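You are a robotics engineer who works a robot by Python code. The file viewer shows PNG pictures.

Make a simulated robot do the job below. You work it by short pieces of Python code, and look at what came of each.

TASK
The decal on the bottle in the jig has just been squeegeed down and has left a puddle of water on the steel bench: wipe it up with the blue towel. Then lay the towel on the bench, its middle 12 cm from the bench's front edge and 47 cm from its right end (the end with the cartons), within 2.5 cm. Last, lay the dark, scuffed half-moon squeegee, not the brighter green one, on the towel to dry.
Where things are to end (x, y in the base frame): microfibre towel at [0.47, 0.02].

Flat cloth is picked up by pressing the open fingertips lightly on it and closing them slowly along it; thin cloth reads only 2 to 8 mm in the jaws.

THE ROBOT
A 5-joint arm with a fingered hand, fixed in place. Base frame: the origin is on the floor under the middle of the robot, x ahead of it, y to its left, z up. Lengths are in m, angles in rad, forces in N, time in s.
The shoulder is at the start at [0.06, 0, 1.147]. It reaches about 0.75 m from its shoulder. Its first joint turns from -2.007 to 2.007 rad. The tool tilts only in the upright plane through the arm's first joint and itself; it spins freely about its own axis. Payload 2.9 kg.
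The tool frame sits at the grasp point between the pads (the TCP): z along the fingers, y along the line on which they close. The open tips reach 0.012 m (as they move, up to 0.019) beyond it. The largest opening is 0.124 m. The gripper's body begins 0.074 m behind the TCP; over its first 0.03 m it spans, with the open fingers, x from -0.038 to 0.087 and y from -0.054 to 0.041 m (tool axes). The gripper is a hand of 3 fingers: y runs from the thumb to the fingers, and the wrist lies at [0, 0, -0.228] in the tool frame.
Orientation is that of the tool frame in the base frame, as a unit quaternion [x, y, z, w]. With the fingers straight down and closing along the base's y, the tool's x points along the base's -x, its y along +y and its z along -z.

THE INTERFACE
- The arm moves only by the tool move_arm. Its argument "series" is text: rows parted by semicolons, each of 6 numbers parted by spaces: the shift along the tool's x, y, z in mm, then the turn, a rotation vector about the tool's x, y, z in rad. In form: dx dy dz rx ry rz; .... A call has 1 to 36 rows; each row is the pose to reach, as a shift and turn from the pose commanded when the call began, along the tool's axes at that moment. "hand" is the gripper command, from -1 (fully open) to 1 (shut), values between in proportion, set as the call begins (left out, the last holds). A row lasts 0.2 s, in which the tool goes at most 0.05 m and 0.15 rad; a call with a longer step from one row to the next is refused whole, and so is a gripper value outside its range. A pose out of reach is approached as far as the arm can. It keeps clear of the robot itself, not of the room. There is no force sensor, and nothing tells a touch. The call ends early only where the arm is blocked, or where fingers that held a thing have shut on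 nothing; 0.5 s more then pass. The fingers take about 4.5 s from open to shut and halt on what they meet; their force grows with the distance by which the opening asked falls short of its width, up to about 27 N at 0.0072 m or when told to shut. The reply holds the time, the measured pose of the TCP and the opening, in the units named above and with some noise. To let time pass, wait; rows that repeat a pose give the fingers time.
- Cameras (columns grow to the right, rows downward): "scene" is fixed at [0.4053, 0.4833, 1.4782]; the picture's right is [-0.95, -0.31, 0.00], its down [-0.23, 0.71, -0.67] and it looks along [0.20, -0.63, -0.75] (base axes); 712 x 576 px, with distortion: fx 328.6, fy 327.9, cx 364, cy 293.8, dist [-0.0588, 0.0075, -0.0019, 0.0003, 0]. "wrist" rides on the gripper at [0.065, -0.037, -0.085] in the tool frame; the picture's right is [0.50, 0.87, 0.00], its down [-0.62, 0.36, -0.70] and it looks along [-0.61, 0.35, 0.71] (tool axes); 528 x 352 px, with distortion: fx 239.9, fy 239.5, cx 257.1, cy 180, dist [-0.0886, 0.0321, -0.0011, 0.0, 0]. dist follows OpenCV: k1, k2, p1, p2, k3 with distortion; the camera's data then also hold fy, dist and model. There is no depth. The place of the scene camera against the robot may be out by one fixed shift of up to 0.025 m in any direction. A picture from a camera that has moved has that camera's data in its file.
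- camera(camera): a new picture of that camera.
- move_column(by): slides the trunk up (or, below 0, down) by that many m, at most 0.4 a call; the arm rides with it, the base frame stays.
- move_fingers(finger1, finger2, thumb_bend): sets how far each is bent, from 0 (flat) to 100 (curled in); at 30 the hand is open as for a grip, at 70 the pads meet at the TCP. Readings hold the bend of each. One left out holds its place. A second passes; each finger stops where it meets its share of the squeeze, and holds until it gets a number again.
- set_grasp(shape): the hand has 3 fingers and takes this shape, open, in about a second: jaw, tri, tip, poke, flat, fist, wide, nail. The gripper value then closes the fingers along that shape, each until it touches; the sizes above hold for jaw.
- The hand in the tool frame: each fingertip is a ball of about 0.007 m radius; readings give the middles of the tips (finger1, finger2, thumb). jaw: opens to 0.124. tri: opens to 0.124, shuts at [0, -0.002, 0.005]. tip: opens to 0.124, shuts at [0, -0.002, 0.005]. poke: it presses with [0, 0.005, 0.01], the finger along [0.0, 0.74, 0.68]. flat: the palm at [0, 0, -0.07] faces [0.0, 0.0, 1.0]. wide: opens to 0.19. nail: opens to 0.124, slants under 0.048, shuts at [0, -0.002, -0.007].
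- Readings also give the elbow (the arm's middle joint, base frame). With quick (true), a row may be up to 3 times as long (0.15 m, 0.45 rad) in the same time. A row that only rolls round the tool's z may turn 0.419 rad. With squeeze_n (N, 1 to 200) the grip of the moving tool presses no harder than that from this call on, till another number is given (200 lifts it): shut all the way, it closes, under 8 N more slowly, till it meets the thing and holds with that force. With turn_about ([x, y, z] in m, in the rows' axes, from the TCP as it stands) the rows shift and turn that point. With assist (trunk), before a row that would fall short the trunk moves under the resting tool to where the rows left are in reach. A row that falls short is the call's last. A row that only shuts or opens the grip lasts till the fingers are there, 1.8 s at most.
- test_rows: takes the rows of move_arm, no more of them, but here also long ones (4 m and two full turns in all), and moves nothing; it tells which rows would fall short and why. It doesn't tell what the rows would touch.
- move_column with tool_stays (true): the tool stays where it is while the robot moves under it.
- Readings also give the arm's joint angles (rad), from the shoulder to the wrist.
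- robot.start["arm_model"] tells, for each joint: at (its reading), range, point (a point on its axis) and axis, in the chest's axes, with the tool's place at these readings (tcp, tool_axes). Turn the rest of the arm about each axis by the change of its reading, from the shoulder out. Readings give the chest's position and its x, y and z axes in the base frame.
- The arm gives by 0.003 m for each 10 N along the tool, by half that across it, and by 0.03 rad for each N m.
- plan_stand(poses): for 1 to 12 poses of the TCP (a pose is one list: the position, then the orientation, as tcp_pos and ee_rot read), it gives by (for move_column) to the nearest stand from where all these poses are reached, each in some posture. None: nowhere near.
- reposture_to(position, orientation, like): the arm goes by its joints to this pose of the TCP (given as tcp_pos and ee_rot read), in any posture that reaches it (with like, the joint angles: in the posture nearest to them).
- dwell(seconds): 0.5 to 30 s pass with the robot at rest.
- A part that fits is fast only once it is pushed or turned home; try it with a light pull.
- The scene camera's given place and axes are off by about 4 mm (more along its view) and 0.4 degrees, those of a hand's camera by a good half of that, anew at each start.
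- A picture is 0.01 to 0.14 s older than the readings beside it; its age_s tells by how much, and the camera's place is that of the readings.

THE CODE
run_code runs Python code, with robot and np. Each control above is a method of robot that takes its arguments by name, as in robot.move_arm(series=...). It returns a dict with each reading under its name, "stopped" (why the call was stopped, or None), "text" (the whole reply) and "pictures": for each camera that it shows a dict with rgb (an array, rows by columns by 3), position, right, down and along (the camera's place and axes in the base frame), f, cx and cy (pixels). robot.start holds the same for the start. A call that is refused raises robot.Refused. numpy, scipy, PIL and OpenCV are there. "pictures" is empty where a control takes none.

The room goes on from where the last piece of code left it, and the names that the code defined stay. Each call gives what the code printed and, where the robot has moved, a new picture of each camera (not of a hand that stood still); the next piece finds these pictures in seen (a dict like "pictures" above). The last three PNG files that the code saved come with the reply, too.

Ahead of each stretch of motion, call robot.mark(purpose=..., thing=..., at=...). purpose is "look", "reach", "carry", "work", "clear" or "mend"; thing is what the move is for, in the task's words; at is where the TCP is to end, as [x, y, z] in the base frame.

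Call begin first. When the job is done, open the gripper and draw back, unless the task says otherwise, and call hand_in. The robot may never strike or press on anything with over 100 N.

Request:
begin()

```text
The code runs in /workdir/runs/start0.
clock: 0.0
tcp_pos: [0.2595, 0.204, 1.1214]
ee_rot: [0.0, 1.0, -0.001, 0.001]
opening: 0.1239
shape: jaw
bend: [30.0, 30.0, 30.0]
fingertips: [[0.059, 0.0334, 0.0051], [-0.0593, 0.0343, 0.0052], [0.0001, -0.0688, 0.0053]]
joint angles: [-0.789, 0.133, 0.0, 1.958, 0.0, 1.051, -0.782]
elbow: [0.1115, 0.0511, 1.4341]
trunk travel left (down, up): [-0.688, 0.302]
chest position: [0.0001, 0.0016, 1.1479]
chest axes: [[1.0, -0.0002, 0.0002], [0.0002, 1.0, -0.0017], [-0.0002, 0.0018, 1.0]]
at 0 s; pictures: scene, wrist
```

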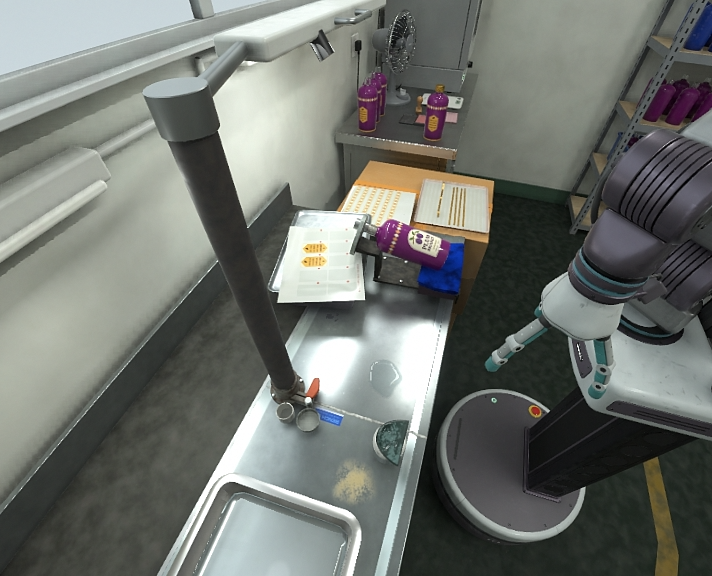

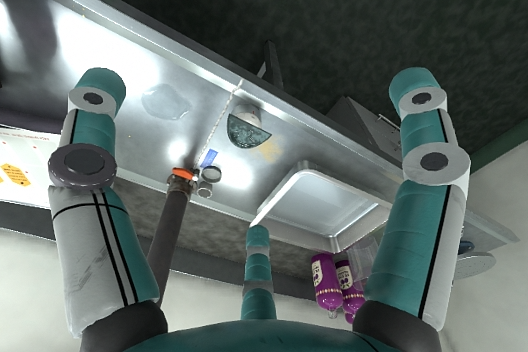

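```python
from PIL import Image
import cv2
print(robot.start.keys())
for k,v in robot.start.items():
    if k not in('pictures','text'): print(k,v)
for c,p in robot.start['pictures'].items():
    print(c,{k:v for k,v in p.items() if k!='rgb'})
S=robot.start['pictures']['scene'];W=robot.start['pictures']['wrist']
def crop(p,box,s,name):
    im=Image.fromarray(np.asarray(p['rgb']).astype(np.uint8)).crop(box)
    im=im.resize((im.width*s,im.height*s),Image.BICUBIC);im.save(name)
crop(S,(330,190,500,330),6,'a.png');crop(S,(260,330,460,520),5,'b.png');crop(W,(120,60,320,220),5,'c.png')
```

```text
dict_keys(['stopped', 'text', 'clock', 'tcp_pos', 'ee_rot', 'opening', 'shape', 'bend', 'fingertips', 'joint angles', 'elbow', 'trunk travel left (down, up)', 'chest position', 'chest axes', 'pictures', 'arm_model'])
stopped None
clock 0.0
tcp_pos [0.2595, 0.204, 1.1214]
ee_rot [0.0, 1.0, -0.001, 0.001]
opening 0.1239
shape jaw
bend [30.0, 30.0, 30.0]
fingertips [[0.059, 0.0334, 0.0051], [-0.0593, 0.0343, 0.0052], [0.0001, -0.0688, 0.0053]]
joint angles [-0.789, 0.133, 0.0, 1.958, 0.0, 1.051, -0.782]
elbow [0.1115, 0.0511, 1.4341]
trunk travel left (down, up) [-0.688, 0.302]
chest position [0.0001, 0.0016, 1.1479]
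chest axes [[1.0, -0.0002, 0.0002], [0.0002, 1.0, -0.0017], [-0.0002, 0.0018, 1.0]]
arm_model {'at': [-0.78924, 0.13195, 0.0, 1.95826, 0.0, 1.05086, -0.78138], 'range': [[-1.95477, 1.95477], [-0.31416, 2.70526], [0.0, 0.0], [0.03491, 2.56563], [0.0, 0.0], [-2.00713, 2.00713], [-3.00197, 3.00197]], 'point': [[0.0602, -0.0018, -0.0999], [0.0602, -0.002, 0.0001], [0.0684, 0.0061, 0.0875], [0.1105, 0.0481, 0.2871], [0.1663, 0.1043, 0.2798], [0.2604, 0.1993, 0.2036], [0.2604, 0.1994, 0.1336]], 'axis': [[-0.0002, 0.0017, -1.0], [-0.7098, 0.7044, 0.0014], [0.0, 0.0, 0.0], [-0.7098, 0.7044, 0.0014], [0.0, 0.0, 0.0], [-0.7098, 0.7044, 0.0014], [0.0001, 0.0021, -1.0]], 'slides': [False, False, False, False, False, False, False], 'tcp': [0.2604, 0.1997, -0.0245], 'tool_axes': [[-1.0, 0.0003, -0.0001], [0.0003, 1.0, 0.0021], [0.0001, 0.0021, -1.0]]}
scene {'position': array([0.4053, 0.4833, 1.4782]), 'right': array([-0.952 , -0.3062,  0.    ]), 'down': array([-0.2283,  0.7096, -0.6666]), 'along': array([ 0.2041, -0.6346, -0.7454]), 'f': 328.6, 'cx': 364.0, 'cy': 293.8, 'fy': 327.9, 'dist': array([-0.0588,  0.0075, -0.0019,  0.0003,  0.    ]), 'model': 'radial', 'age_s': 0.128}
wrist {'position': array([0.1957, 0.1671, 1.2053]), 'right': array([-0.5   ,  0.8661, -0.0018]), 'down': array([0.6167, 0.3574, 0.7014]), 'along': array([ 0.6082,  0.3496, -0.7127]), 'f': 239.9, 'cx': 257.1, 'cy': 180.0, 'fy': 239.5, 'dist': array([-0.0886,  0.0321, -0.0011,  0.    ,  0.    ]), 'model': 'radial', 'age_s': 0.135}
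at 0 s; pictures: a.png, b.png, c.png
```

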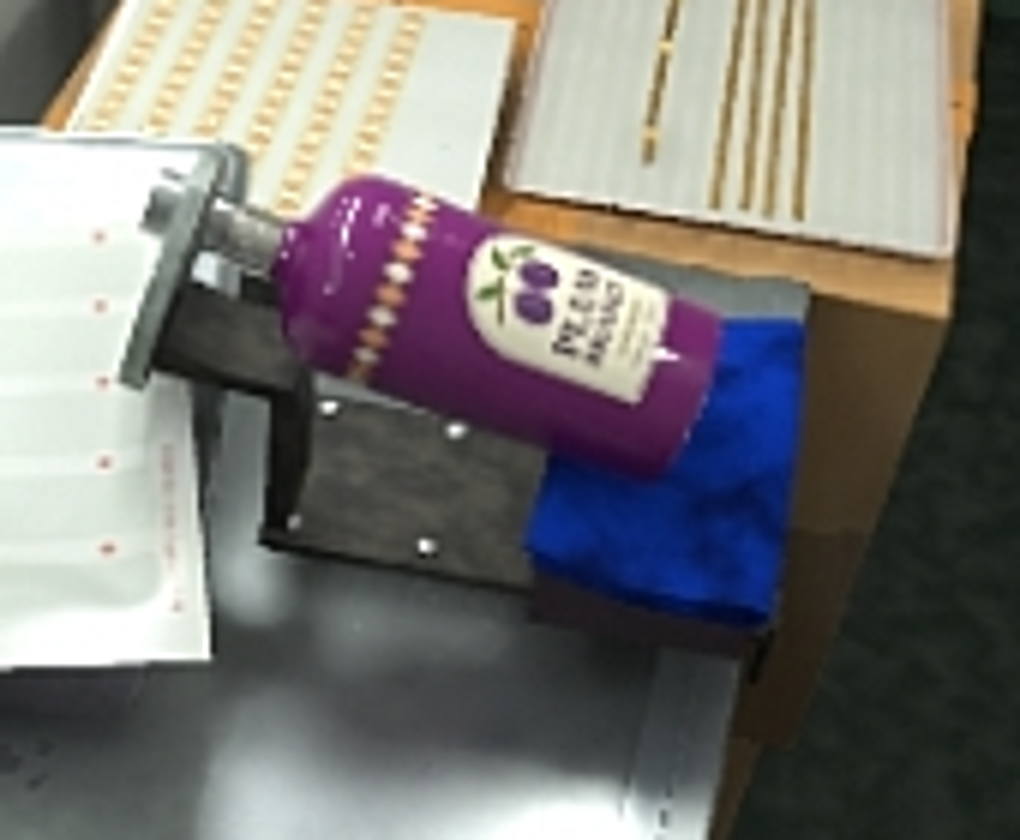

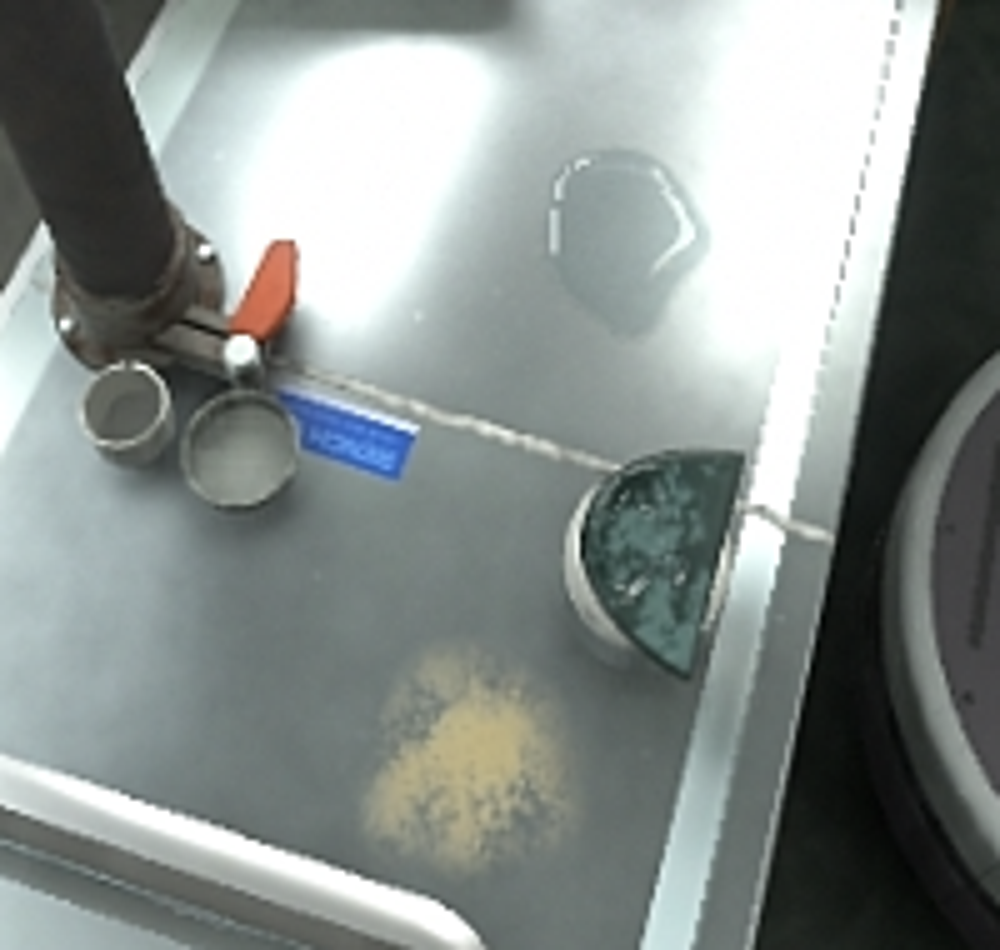

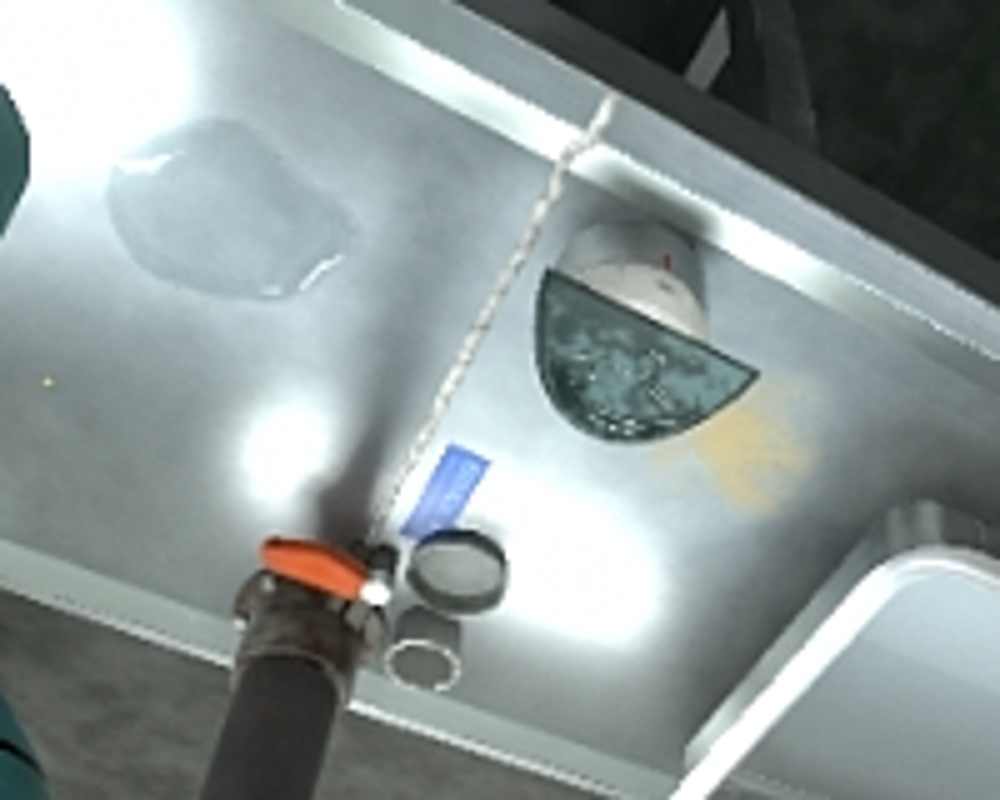

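```python
from scipy.spatial.transform import Rotation as Rot
def KK(p): return np.array([[p['f'],0,p['cx']],[0,p['fy'],p['cy']],[0,0,1.]])
def RR(p): return np.array([p['right'],p['down'],p['along']]).T
def ray(p,uv):
    n=cv2.undistortPointsIter(np.array([[uv]],float),KK(p),np.array(p['dist'],float),None,None,(3,100,1e-9))[0,0]
    d=RR(p)@np.array([n[0],n[1],1]);return np.array(p['position']),d/np.linalg.norm(d)
def onz(p,uv,z):
    o,d=ray(p,uv);return o+d*(z-o[2])/d[2]
def proj(p,X):
    X=np.atleast_2d(np.array(X,float));c=(X-p['position'])@RR(p)
    return cv2.projectPoints(c,np.zeros(3),np.zeros(3),KK(p),np.array(p['dist'],float))[0][:,0]
def tri(*obs):
    A=np.zeros((3,3));b=np.zeros(3);rs=[]
    for p,uv in obs:
        o,d=ray(p,uv);M=np.eye(3)-np.outer(d,d);A+=M;b+=M@o;rs.append((o,M))
    X=np.linalg.solve(A,b);return X.round(4),[round(float(np.linalg.norm(M@(X-o))),4) for o,M in rs]
def B(u,v):return(260+u/5-.5,330+v/5-.5)
def C(u,v):return(120+u/5-.5,60+v/5-.5)
def A(u,v):return(330+u/6-.5,190+v/6-.5)
for n,s,w in [('sq c1',B(745,452),C(548,269)),('sq c2',B(688,680),C(760,374)),('weld edge',B(832,537),C(612,95)),('weld top',B(757,510),C(590,138)),('sticker',B(418,428),C(452,445)),('sticker2',B(400,478),C(490,462)),('knob',B(241,355),C(376,592)),('red tip',B(287,243),C(265,548)),('cup',B(241,448),C(457,572)),('cup2',B(126,408),C(423,665)),('pud',B(635,335),C(355,232))]:
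    print(n,tri((S,s),(W,w)))
crop(W,(0,0,528,352),3,'a.png');crop(S,(0,0,712,576),2,'b.png');crop(W,(400,180,528,300),7,'c.png')
```

```text
sq c1 (array([0.3959, 0.2272, 0.8362]), [0.0004, 0.0004])
sq c2 (array([0.3971, 0.3144, 0.8328]), [0.0012, 0.0012])
weld edge (array([0.3531, 0.2273, 0.7769]), [0.0015, 0.0015])
weld top (array([0.3808, 0.2257, 0.7654]), [0.0044, 0.0044])
sticker (array([0.5319, 0.2367, 0.7739]), [0.0011, 0.0011])
sticker2 (array([0.5335, 0.2572, 0.7705]), [0.0005, 0.0005])
knob (array([0.6138, 0.236 , 0.7952]), [0.0007, 0.0007])
red tip (array([0.6156, 0.1803, 0.7935]), [0.0004, 0.0004])
cup (array([0.6017, 0.2688, 0.7754]), [0.0004, 0.0004])
cup2 (array([0.6501, 0.274 , 0.7964]), [0.0005, 0.0005])
pud (array([0.4544, 0.1641, 0.7714]), [0.0001, 0.0001])
at 0 s; pictures: a.png, b.png, c.png
```

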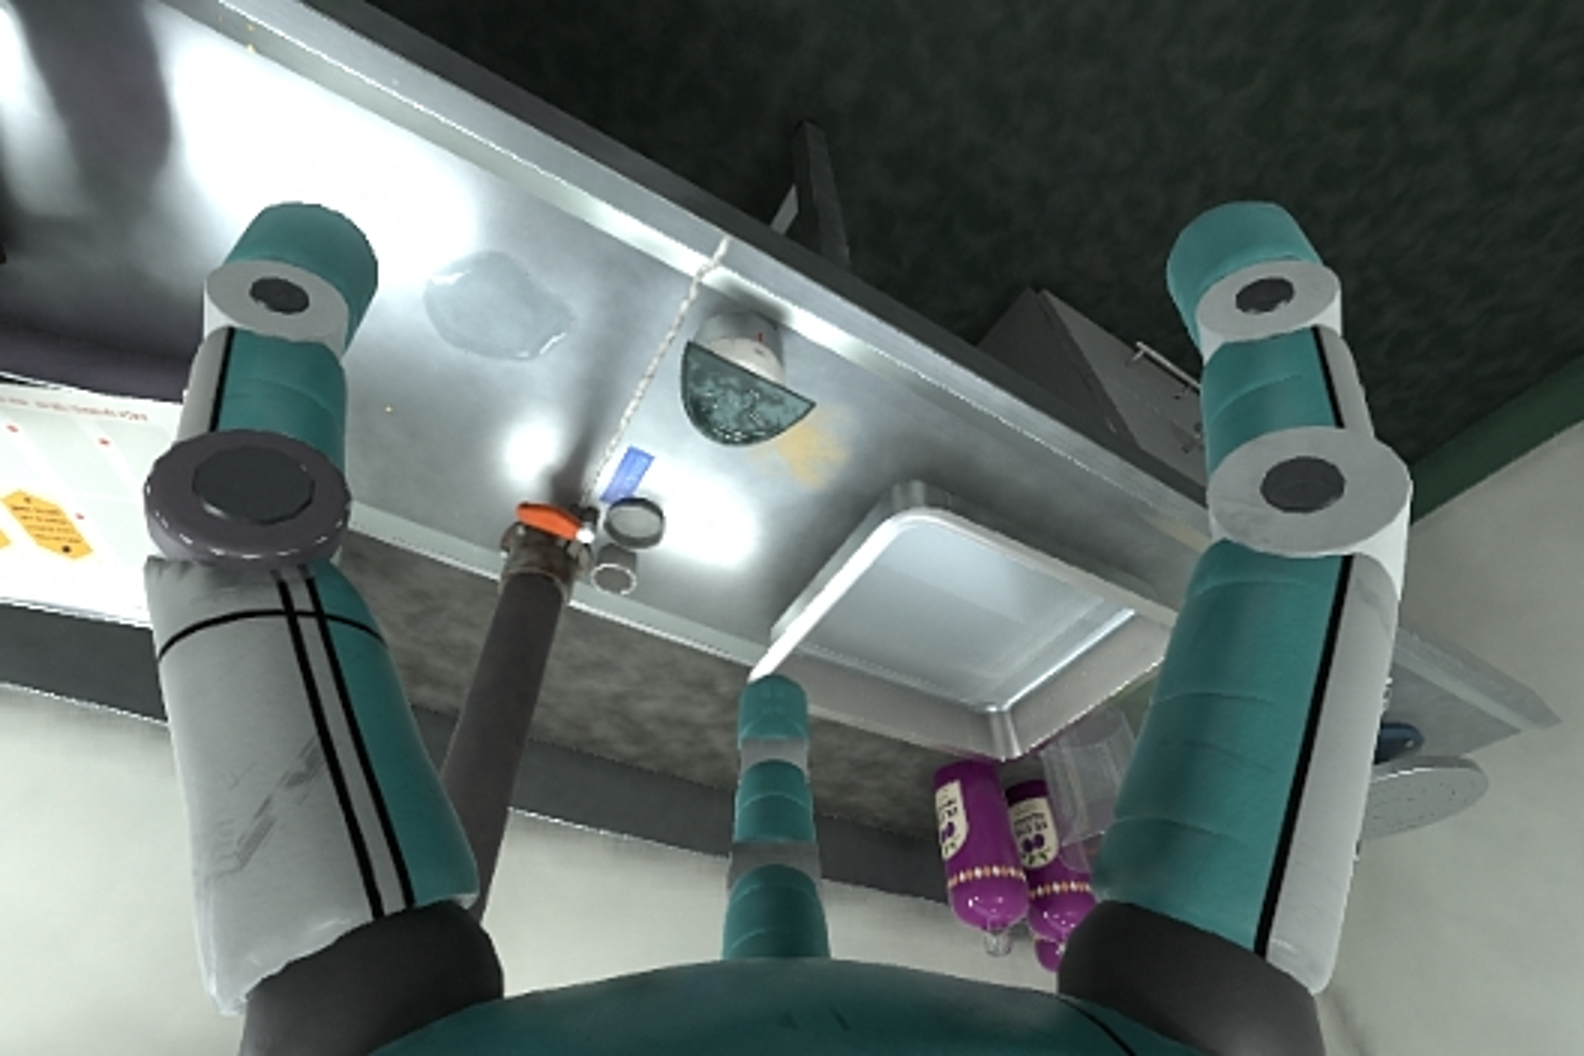

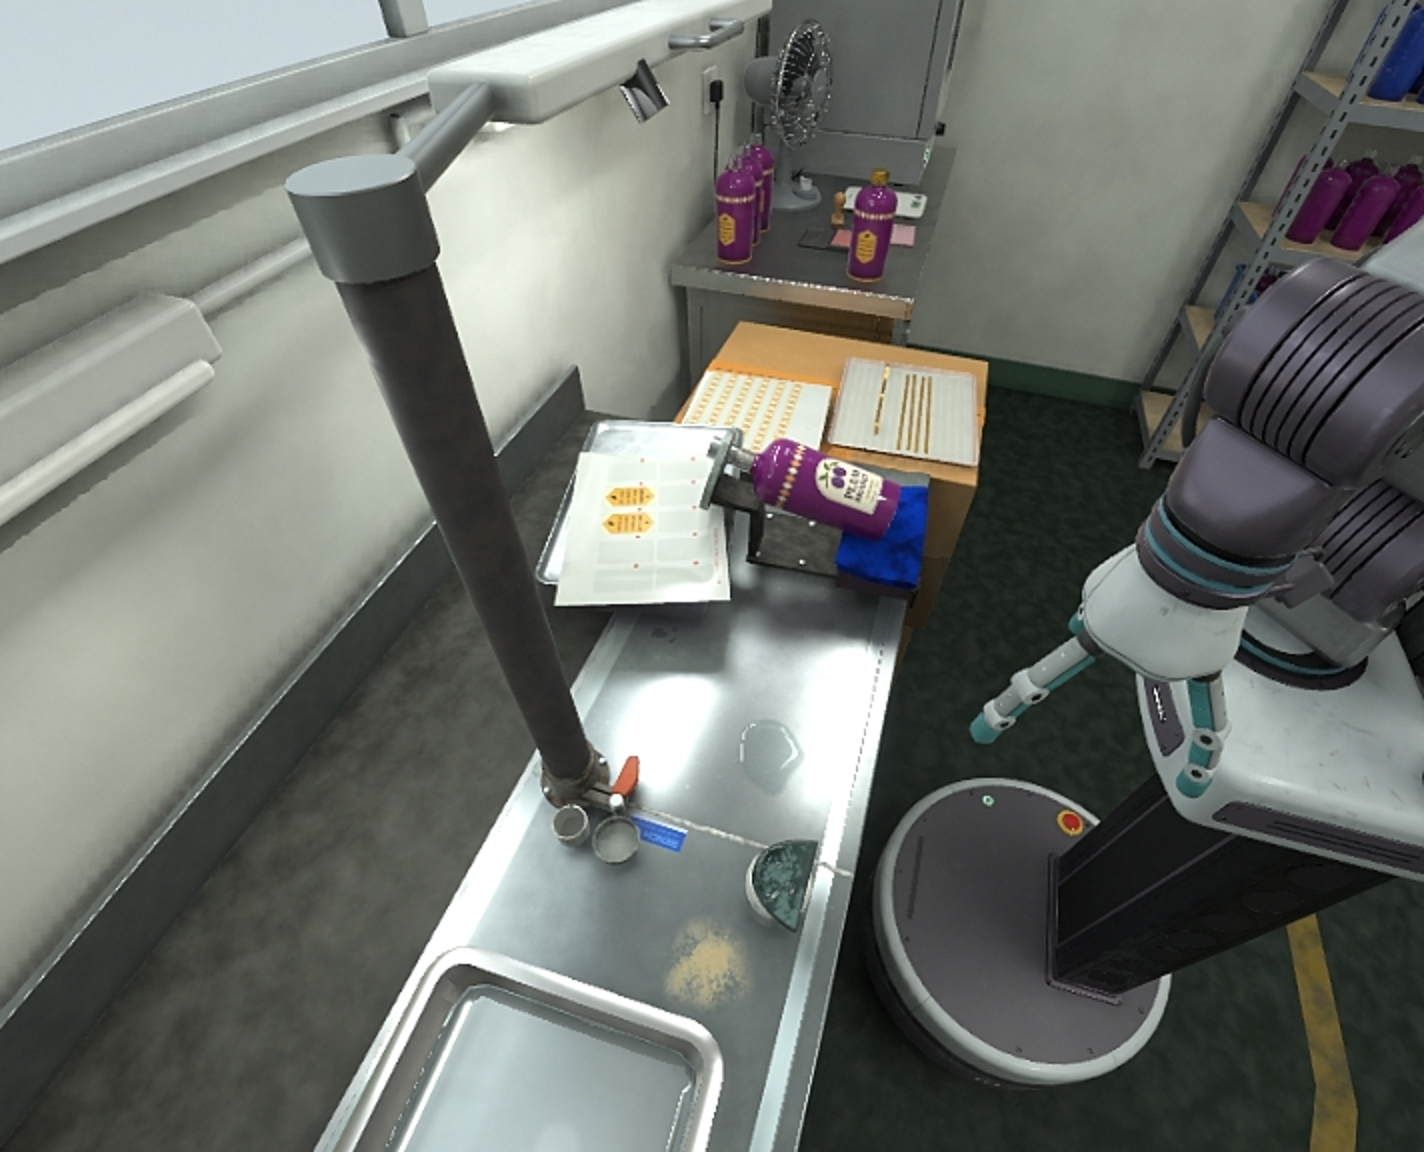

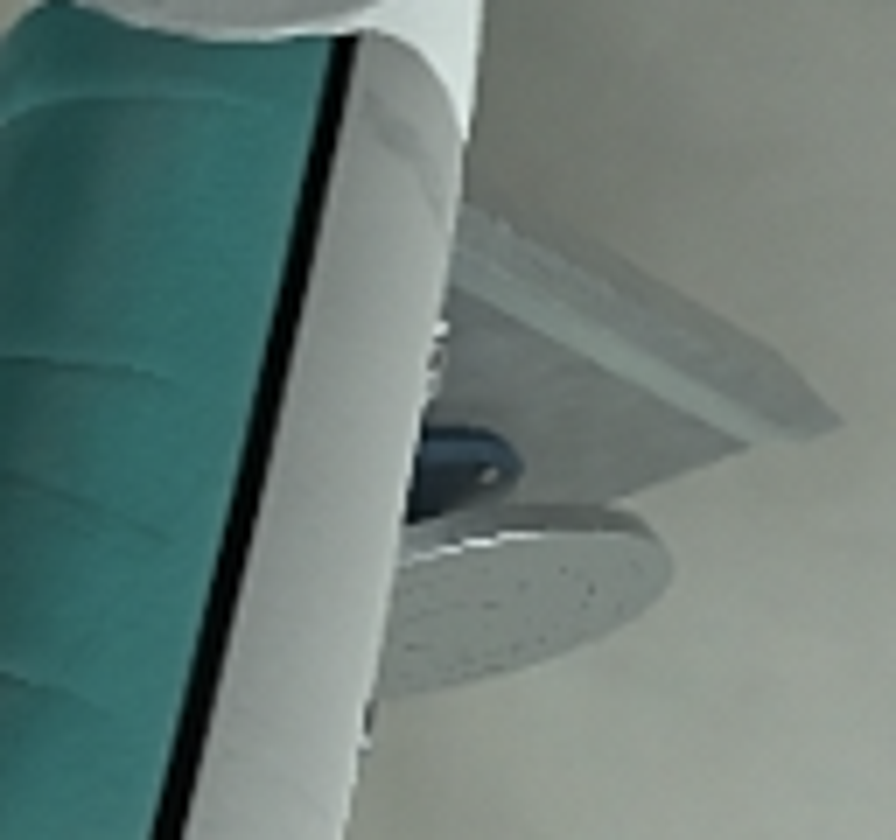

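```python
for n,uv in [('blk bl',A(530,615)),('blk br',A(750,660)),('plate',A(262,545)),('bench end',A(808,285)),('pud c',B(625,235)),('pud l',B(548,230)),('pud r',B(710,230)),('pud t',B(610,147)),('pud b',B(635,337))]:
    print(n,onz(S,uv,0.771).round(3),onz(S,uv,0.78).round(3))
for z in (0.79,0.80,0.81,0.82,0.83,0.85):
    print(z,[onz(S,A(*uv),z).round(3) for uv in [(528,545),(770,622),(802,322),(725,322)]])
for z in (0.85,0.9,0.93,0.96,1.0):
    print(z,[onz(S,A(*uv),z).round(3) for uv in [(690,390),(280,255),(160,205)]])
p=robot.camera(camera='scene');print(p.keys())
ims=[np.asarray(robot.camera(camera='scene')['pictures']['scene']['rgb']).astype(float) for i in range(8)]
S0=dict(S);S0['rgb']=np.mean(ims,0)
G=dict(S0);G['rgb']=255*(S0['rgb']/255)**0.6
crop(G,(345,200,485,315),9,'a.png')
```

```text
blk bl [ 0.452 -0.173  0.771] [ 0.452 -0.165  0.78 ]
blk br [ 0.346 -0.177  0.771] [ 0.347 -0.168  0.78 ]
plate [ 0.589 -0.179  0.771] [ 0.587 -0.17   0.78 ]
bench end [ 0.351 -0.474  0.771] [ 0.352 -0.462  0.78 ]
pud c [0.472 0.117 0.771] [0.471 0.122 0.78 ]
pud l [0.508 0.125 0.771] [0.506 0.13  0.78 ]
pud r [0.435 0.102 0.771] [0.434 0.107 0.78 ]
pud t [0.492 0.073 0.771] [0.491 0.078 0.78 ]
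pud b [0.454 0.165 0.771] [0.454 0.169 0.78 ]
0.79 [array([ 0.461, -0.201,  0.79 ]), array([ 0.342, -0.186,  0.79 ]), array([ 0.352, -0.415,  0.79 ]), array([ 0.393, -0.401,  0.79 ])]
0.8 [array([ 0.46 , -0.191,  0.8  ]), array([ 0.343, -0.176,  0.8  ]), array([ 0.353, -0.402,  0.8  ]), array([ 0.393, -0.388,  0.8  ])]
0.81 [array([ 0.46 , -0.181,  0.81 ]), array([ 0.344, -0.166,  0.81 ]), array([ 0.354, -0.389,  0.81 ]), array([ 0.393, -0.376,  0.81 ])]
0.82 [array([ 0.459, -0.171,  0.82 ]), array([ 0.345, -0.157,  0.82 ]), array([ 0.355, -0.375,  0.82 ]), array([ 0.393, -0.363,  0.82 ])]
0.83 [array([ 0.458, -0.161,  0.83 ]), array([ 0.346, -0.147,  0.83 ]), array([ 0.355, -0.362,  0.83 ]), array([ 0.393, -0.35 ,  0.83 ])]
0.85 [array([ 0.456, -0.141,  0.85 ]), array([ 0.347, -0.128,  0.85 ]), array([ 0.357, -0.336,  0.85 ]), array([ 0.394, -0.324,  0.85 ])]
0.85 [array([ 0.403, -0.268,  0.85 ]), array([ 0.62 , -0.307,  0.85 ]), array([ 0.693, -0.329,  0.85 ])]
0.9 [array([ 0.403, -0.208,  0.9  ]), array([ 0.603, -0.244,  0.9  ]), array([ 0.67 , -0.264,  0.9  ])]
0.93 [array([ 0.403, -0.172,  0.93 ]), array([ 0.593, -0.207,  0.93 ]), array([ 0.656, -0.226,  0.93 ])]
0.96 [array([ 0.403, -0.136,  0.96 ]), array([ 0.583, -0.169,  0.96 ]), array([ 0.642, -0.187,  0.96 ])]
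1.0 [array([ 0.403, -0.088,  1.   ]), array([ 0.569, -0.119,  1.   ]), array([ 0.624, -0.135,  1.   ])]
dict_keys(['stopped', 'text', 'taken', 'pictures'])
at 0 s; pictures: a.png
```

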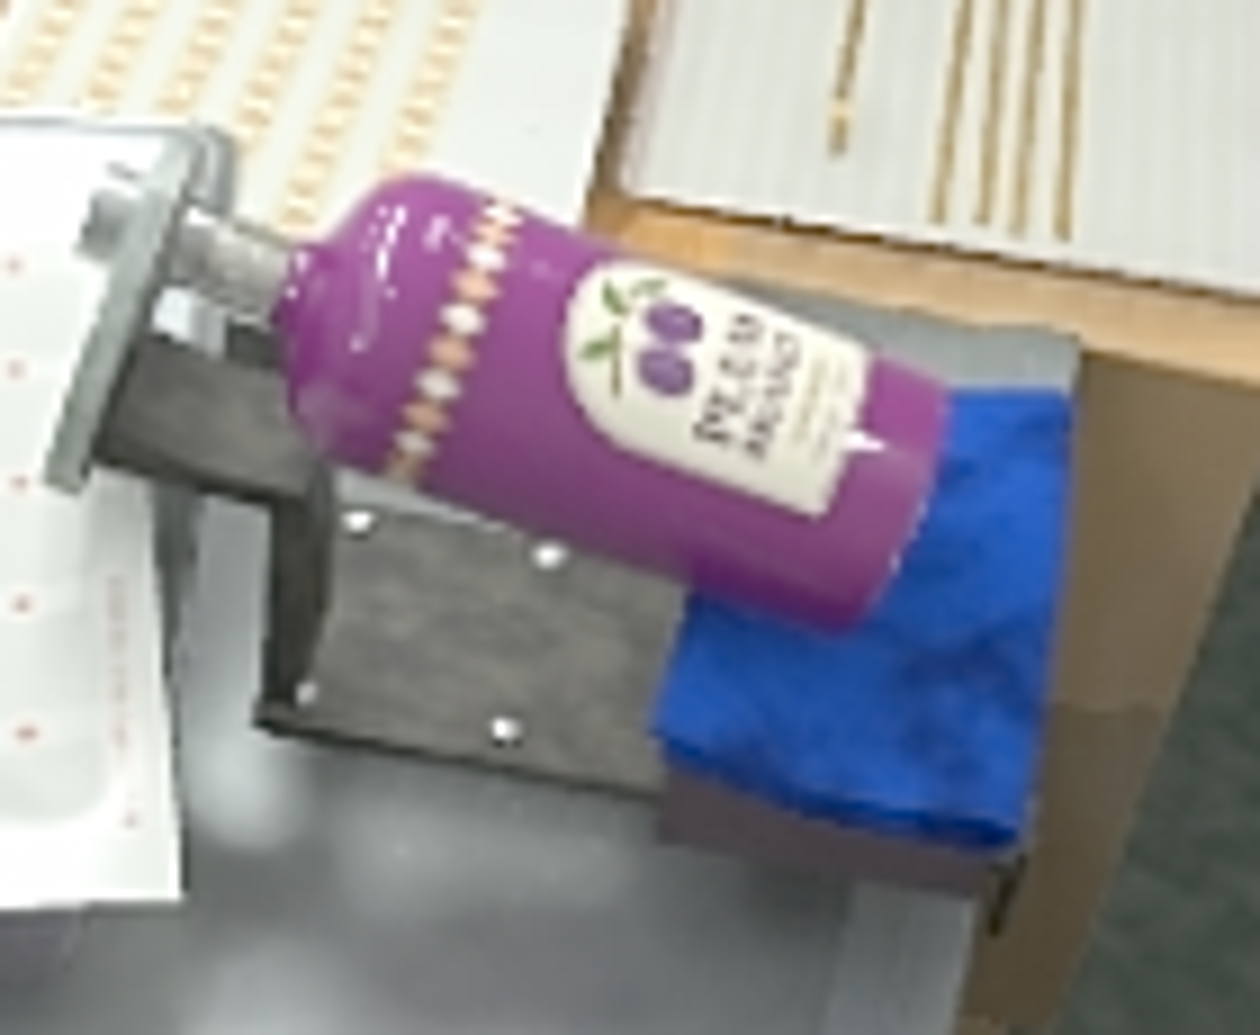

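```python
print('pole base',onz(S,(287,389),0.775).round(3))
for z in (1.2,1.25,1.3,1.35,1.4): print(z,onz(S,(176,88),z).round(3),onz(S,(245,48),z).round(3),onz(S,(268,58),z).round(3),onz(S,(380,5),z).round(3))
R0=np.diag([-1.,1,-1])
def ori(pos,tilt,phi):
    # phi: azimuth (deg) of finger2 / camera view; tilt: deg, fingers outward
    az=np.arctan2(pos[1],pos[0]-0.06)
    t=np.array([np.sin(az),-np.cos(az),0])
    return Rot.from_rotvec(t*np.radians(tilt)).as_matrix()@Rot.from_euler('z',phi-30,degrees=True).as_matrix()@R0
cur=np.array([0.2600,0.2020,1.1220,0,30.])
last=robot.start
def rows_for(states,base=None):
    b=cur if base is None else base
    Rb=ori(b[:3],b[3],b[4]);out=[]
    for s in states:
        d=Rb.T@(s[:3]-b[:3])*1000;r=Rot.from_matrix(Rb.T@ori(s[:3],s[3],s[4])).as_rotvec()
        out.append(' '.join(['%.2f'%v for v in d]+['%.4f'%v for v in r]))
    return '; '.join(out)
from scipy.interpolate import PchipInterpolator
def path(wps,step=0.035,rstep=6.5,ease=True,smooth=True):
    P=np.vstack([cur]+[np.array(w,float) for w in wps])
    d=np.diff(P,axis=0)
    L=np.maximum(np.maximum(np.linalg.norm(d[:,:3],axis=1)/step,np.hypot(d[:,3],d[:,4])/rstep),1e-3)
    t=np.r_[0,np.cumsum(L)]
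    n=max(1,int(np.ceil(t[-1]))+(1 if ease else 0))
    w=np.ones(n)
    if ease and n>2: w[0]=w[-1]=0.5
    u=np.cumsum(w)/w.sum()*t[-1]
    if smooth and len(P)>2: return PchipInterpolator(t,P)(u)
    return np.array([np.interp(u,t,P[:,i]) for i in range(5)]).T
def show(r):
    print({k:r[k] for k in('stopped','clock','tcp_pos','ee_rot','opening','bend','joint angles','chest position') if k in r})
def run(states,**kw):
    global cur,last
    r=robot.move_arm(series=rows_for(states),**kw);cur=np.array(states[-1]);last=r;show(r)
    e=Rot.from_matrix(Rot.from_quat(r['ee_rot']).as_matrix()@ori(cur[:3],cur[3],cur[4]).T).as_rotvec()
    print('err mm',((np.array(r['tcp_pos'])-cur[:3])*1000).round(1),'rot',e.round(3))
    return r
st=path([[0.33,0.04,1.08,3,-10],[0.335,-0.12,1.0,8,-45]])
print(len(st));print(robot.test_rows(series=rows_for(st))['text'])
```

```text
pole base [0.676 0.219 0.775]
1.2 [ 1.228 -0.335  1.2  ] [ 1.31  -0.826  1.2  ] [ 1.138 -0.701  1.2  ] [ 1.161 -2.207  1.2  ]
1.25 [ 1.08  -0.188  1.25 ] [ 1.147 -0.591  1.25 ] [ 1.006 -0.488  1.25 ] [ 1.025 -1.723  1.25 ]
1.3 [ 0.932 -0.041  1.3  ] [ 0.985 -0.355  1.3  ] [ 0.874 -0.275  1.3  ] [ 0.889 -1.24   1.3  ]
1.35 [0.785 0.106 1.35 ] [ 0.822 -0.12   1.35 ] [ 0.743 -0.062  1.35 ] [ 0.753 -0.756  1.35 ]
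1.4 [0.637 0.253 1.4  ] [0.66  0.115 1.4  ] [0.611 0.15  1.4  ] [ 0.618 -0.273  1.4  ]
13
every row is in reach
fingertips at the last pose, as now bent (base frame): [[0.353, -0.054, 0.994], [0.383, -0.168, 1.004], [0.27, -0.138, 0.988]]
at 0 s; pictures: scene, wrist
```

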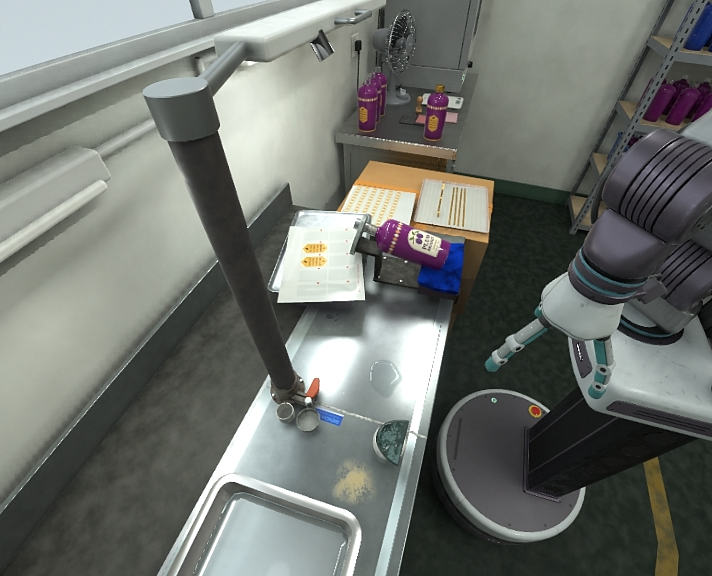

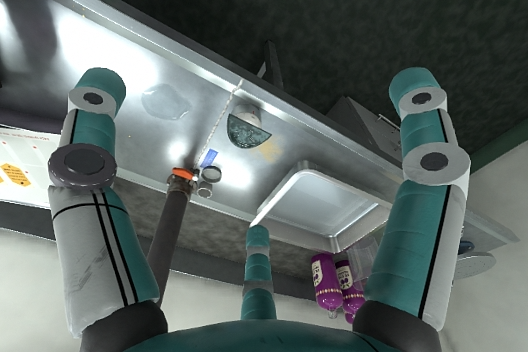

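```python
robot.mark(purpose='reach',thing='blue towel',at=[0.37,-0.18,0.83])
st=path([[0.33,0.05,1.08,3,-10],[0.345,-0.11,0.99,8,-45]])
r=run(st)
```

```text
{'stopped': None, 'clock': 3.7, 'tcp_pos': [0.3456, -0.107, 0.9903], 'ee_rot': [0.608, 0.79, 0.02, 0.069], 'opening': 0.1239, 'bend': [30.0, 30.0, 30.0], 'joint angles': [0.367, 0.396, 0.0, 2.288, 0.0, 0.314, -0.627], 'chest position': [0.0006, 0.0012, 1.1467]}
err mm [0.6 3.  0.3] rot [-0.002 -0.004 -0.003]
at 4 s; pictures: scene, wrist
```

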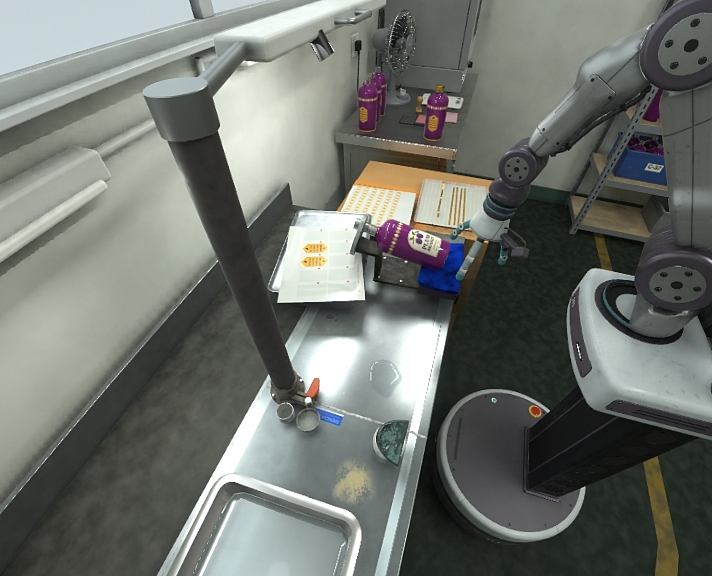

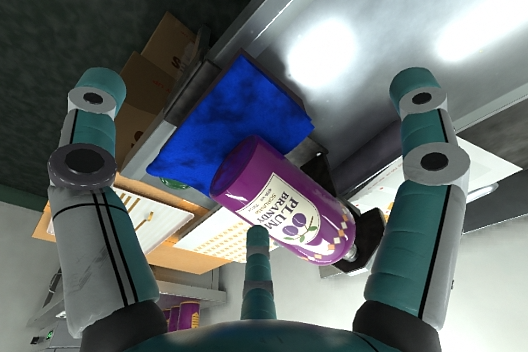

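```python
def avg(cam,n=6):
    ps=[robot.camera(camera=cam)['pictures'][cam] for i in range(n)]
    p=dict(ps[-1]);p['rgb']=np.mean([np.asarray(q['rgb']).astype(float) for q in ps],0)
    for k in('position','right','down','along'): p[k]=np.mean([q[k] for q in ps],0)
    return p
def gam(p,g=0.6):
    G=dict(p);G['rgb']=255*(np.asarray(p['rgb'])/255.)**g;return G
W1=avg('wrist');S1=avg('scene')
print({k:v for k,v in W1.items() if k!='rgb'})
crop(gam(W1),(130,30,400,290),5,'a.png')
crop(gam(S1),(420,170,550,300),8,'b.png')
Rm=Rot.from_quat(last['ee_rot']).as_matrix()
tips=np.array(last['tcp_pos'])+np.array(last['fingertips'])@Rm.T
print(tips,(proj(S1,tips)+.5-[420,170])*8)
```

```text
{'position': array([ 0.2814, -0.0519,  1.0647]), 'right': array([0.705 , 0.7069, 0.057 ]), 'down': array([ 0.403 , -0.4655,  0.788 ]), 'along': array([ 0.5835, -0.5326, -0.613 ]), 'f': 239.9, 'cx': 257.1, 'cy': 180.0, 'fy': 239.5, 'dist': array([-0.0886,  0.0321, -0.0011,  0.    ,  0.    ]), 'model': 'radial', 'age_s': 0.117}
[[ 0.36353808 -0.04171215  0.98411201]
 [ 0.39403016 -0.15557708  0.9941479 ]
 [ 0.28030936 -0.12500546  0.97709106]] [[313.22519733 867.15769604]
 [262.56095502 556.24293874]
 [638.58248776 749.05999788]]
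at 4 s; pictures: a.png, b.png
```

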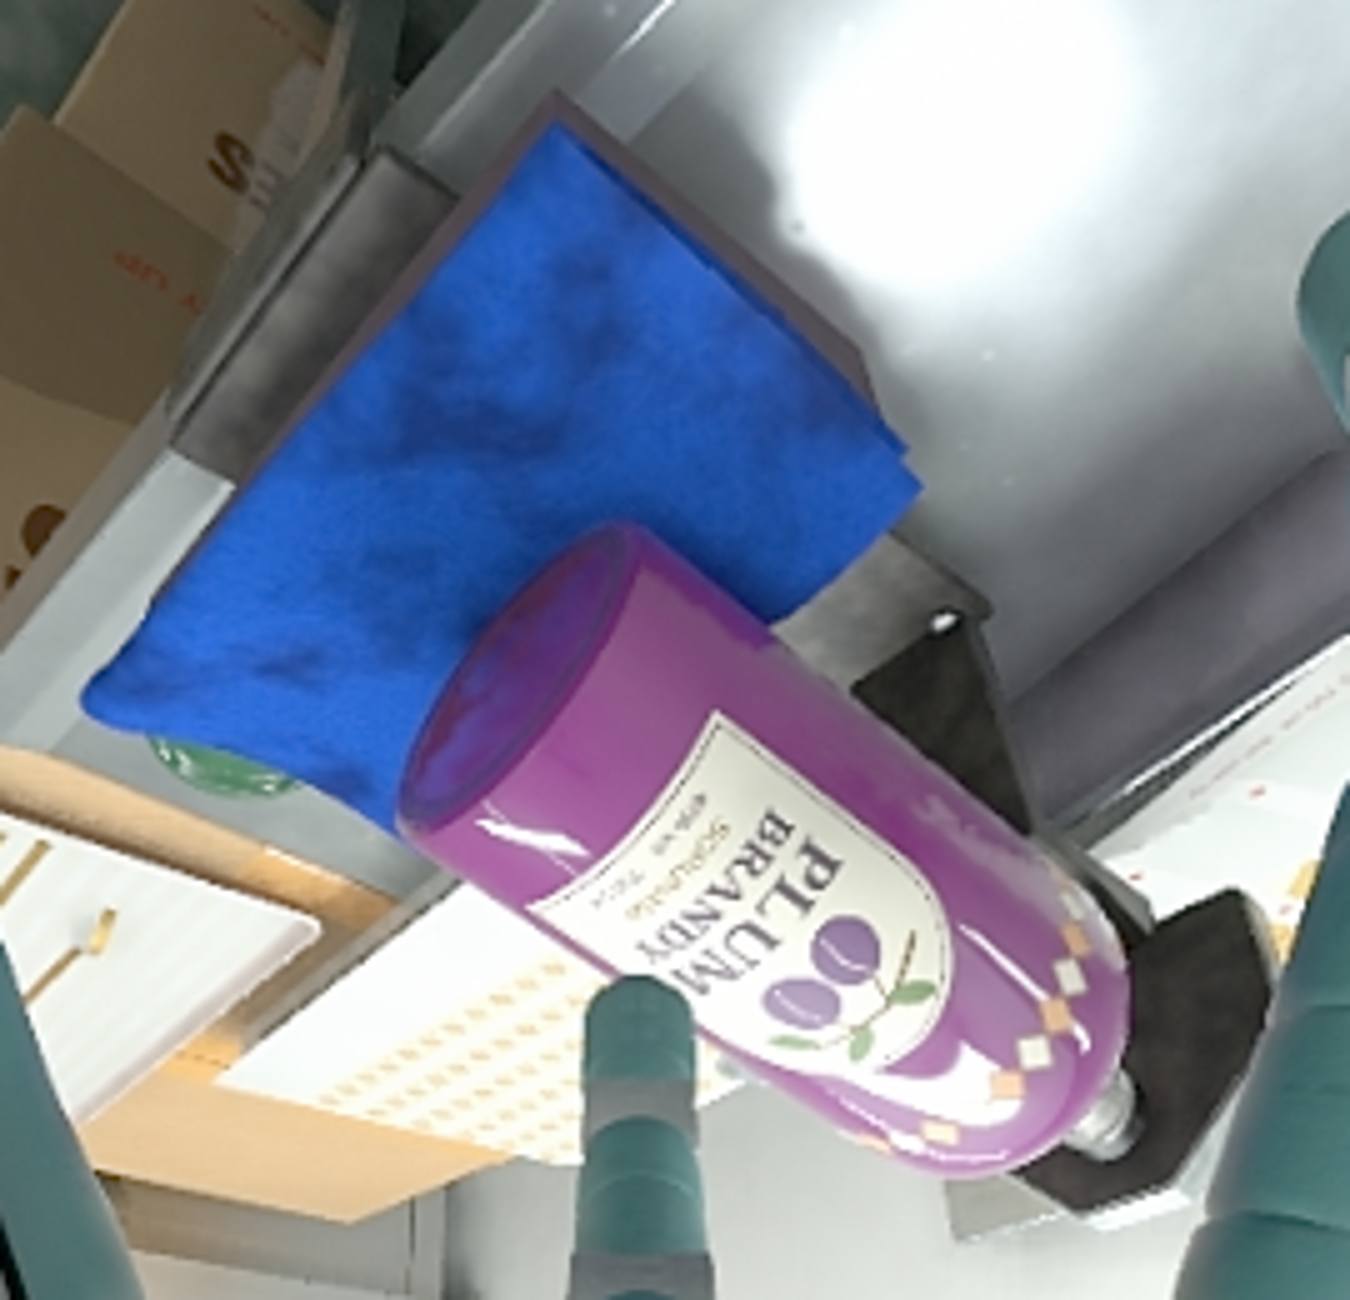

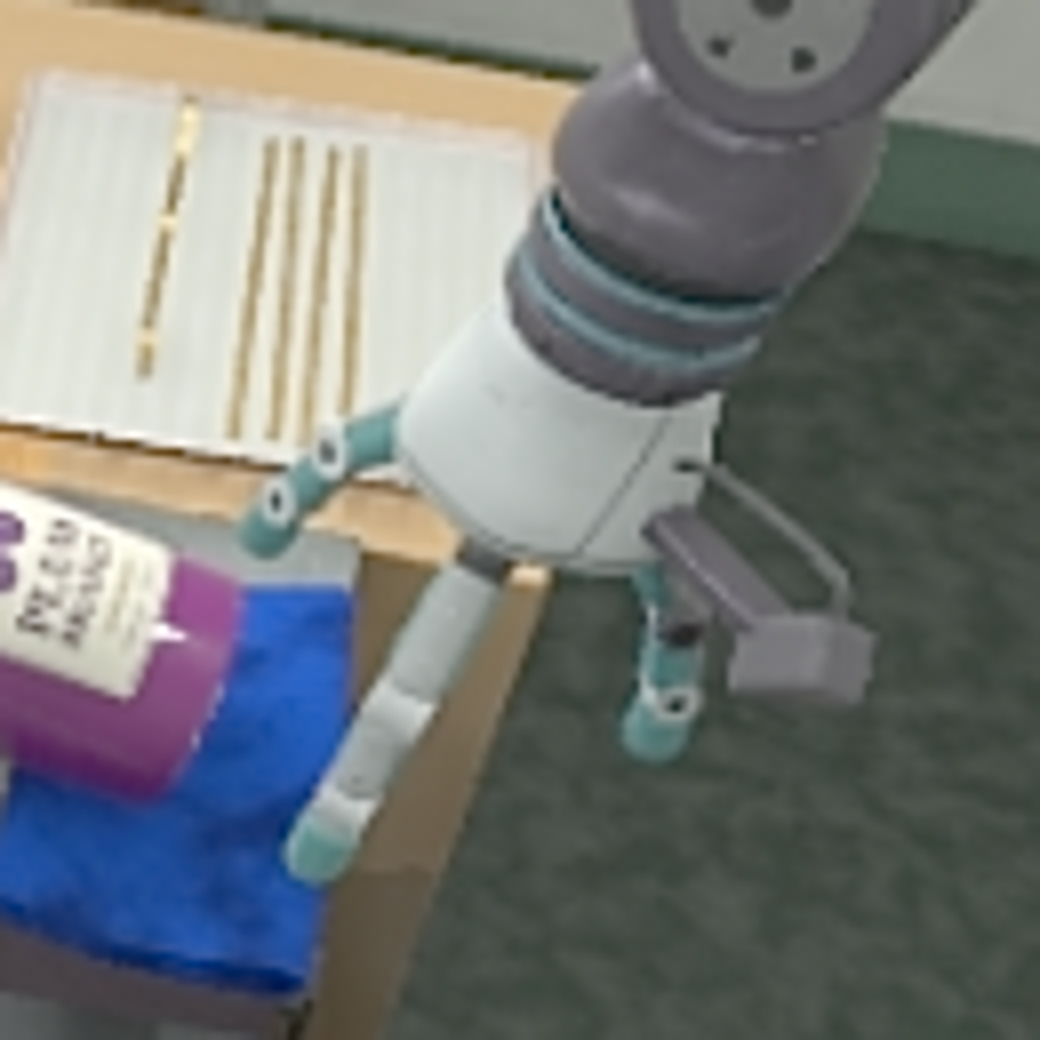

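```python
def D(u,v):return(130+u/5-.5,30+v/5-.5)
def E(u,v):return(345+u/9-.5,200+v/9-.5)
for n,s,w in [('tw front-left',E(1022,838),D(557,121)),('tw back-left',E(650,738),D(921,486)),('tw front-right',E(1072,393),D(82,705)),('blk fl bottom',E(985,905),D(557,90)),('blk bl bottom',E(660,838),D(862,350)),('label c1',E(823,517),D(716,711)),('label c2',E(868,350),D(527,906)),('plum1',E(667,372),D(845,950)),('plum2',E(675,325),D(800,1003)),('screw',E(305,692),D(943,622)),('plate c',E(255,715),D(990,608)),('tray c',E(612,190),D(322,928))]:
    print(n,tri((S0,s),(W1,w)))
def cropb(p,box,s,name):
    a=np.asarray(p['rgb'])[box[1]:box[3],box[0]:box[2]].astype(np.float32)
    a=cv2.resize(a,None,fx=s,fy=s,interpolation=cv2.INTER_LANCZOS4)
    Image.fromarray(np.clip(a*1.6,0,255).astype(np.uint8)).save(name)
cropb(W1,(215,40,325,150),10,'a.png');cropb(W1,(135,120,225,205),10,'b.png');cropb(S0,(410,235,475,305),14,'c.png')
```

```text
tw front-left (array([ 0.3462, -0.1185,  0.8594]), [0.0024, 0.0024])
tw back-left (array([ 0.4552, -0.121 ,  0.8629]), [0.002, 0.002])
tw front-right (array([ 0.356 , -0.3233,  0.8551]), [0.0042, 0.0042])
blk fl bottom (array([ 0.3513, -0.1241,  0.8243]), [0.0007, 0.0007])
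blk bl bottom (array([ 0.4465, -0.1214,  0.8212]), [0.0029, 0.0029])
label c1 (array([ 0.4216, -0.1603,  0.9226]), [0.0029, 0.0029])
label c2 (array([ 0.4213, -0.2152,  0.9402]), [0.003, 0.003])
plum1 (array([ 0.473 , -0.1745,  0.9503]), [0.0032, 0.0032])
plum2 (array([ 0.4744, -0.1887,  0.9561]), [0.003, 0.003])
screw (array([ 0.572 , -0.1749,  0.792 ]), [0.0035, 0.0035])
plate c (array([ 0.585 , -0.163 ,  0.7871]), [0.0047, 0.0047])
tray c (array([ 0.5397, -0.5008,  0.7761]), [0.0021, 0.0021])
at 4 s; pictures: a.png, b.png, c.png
```

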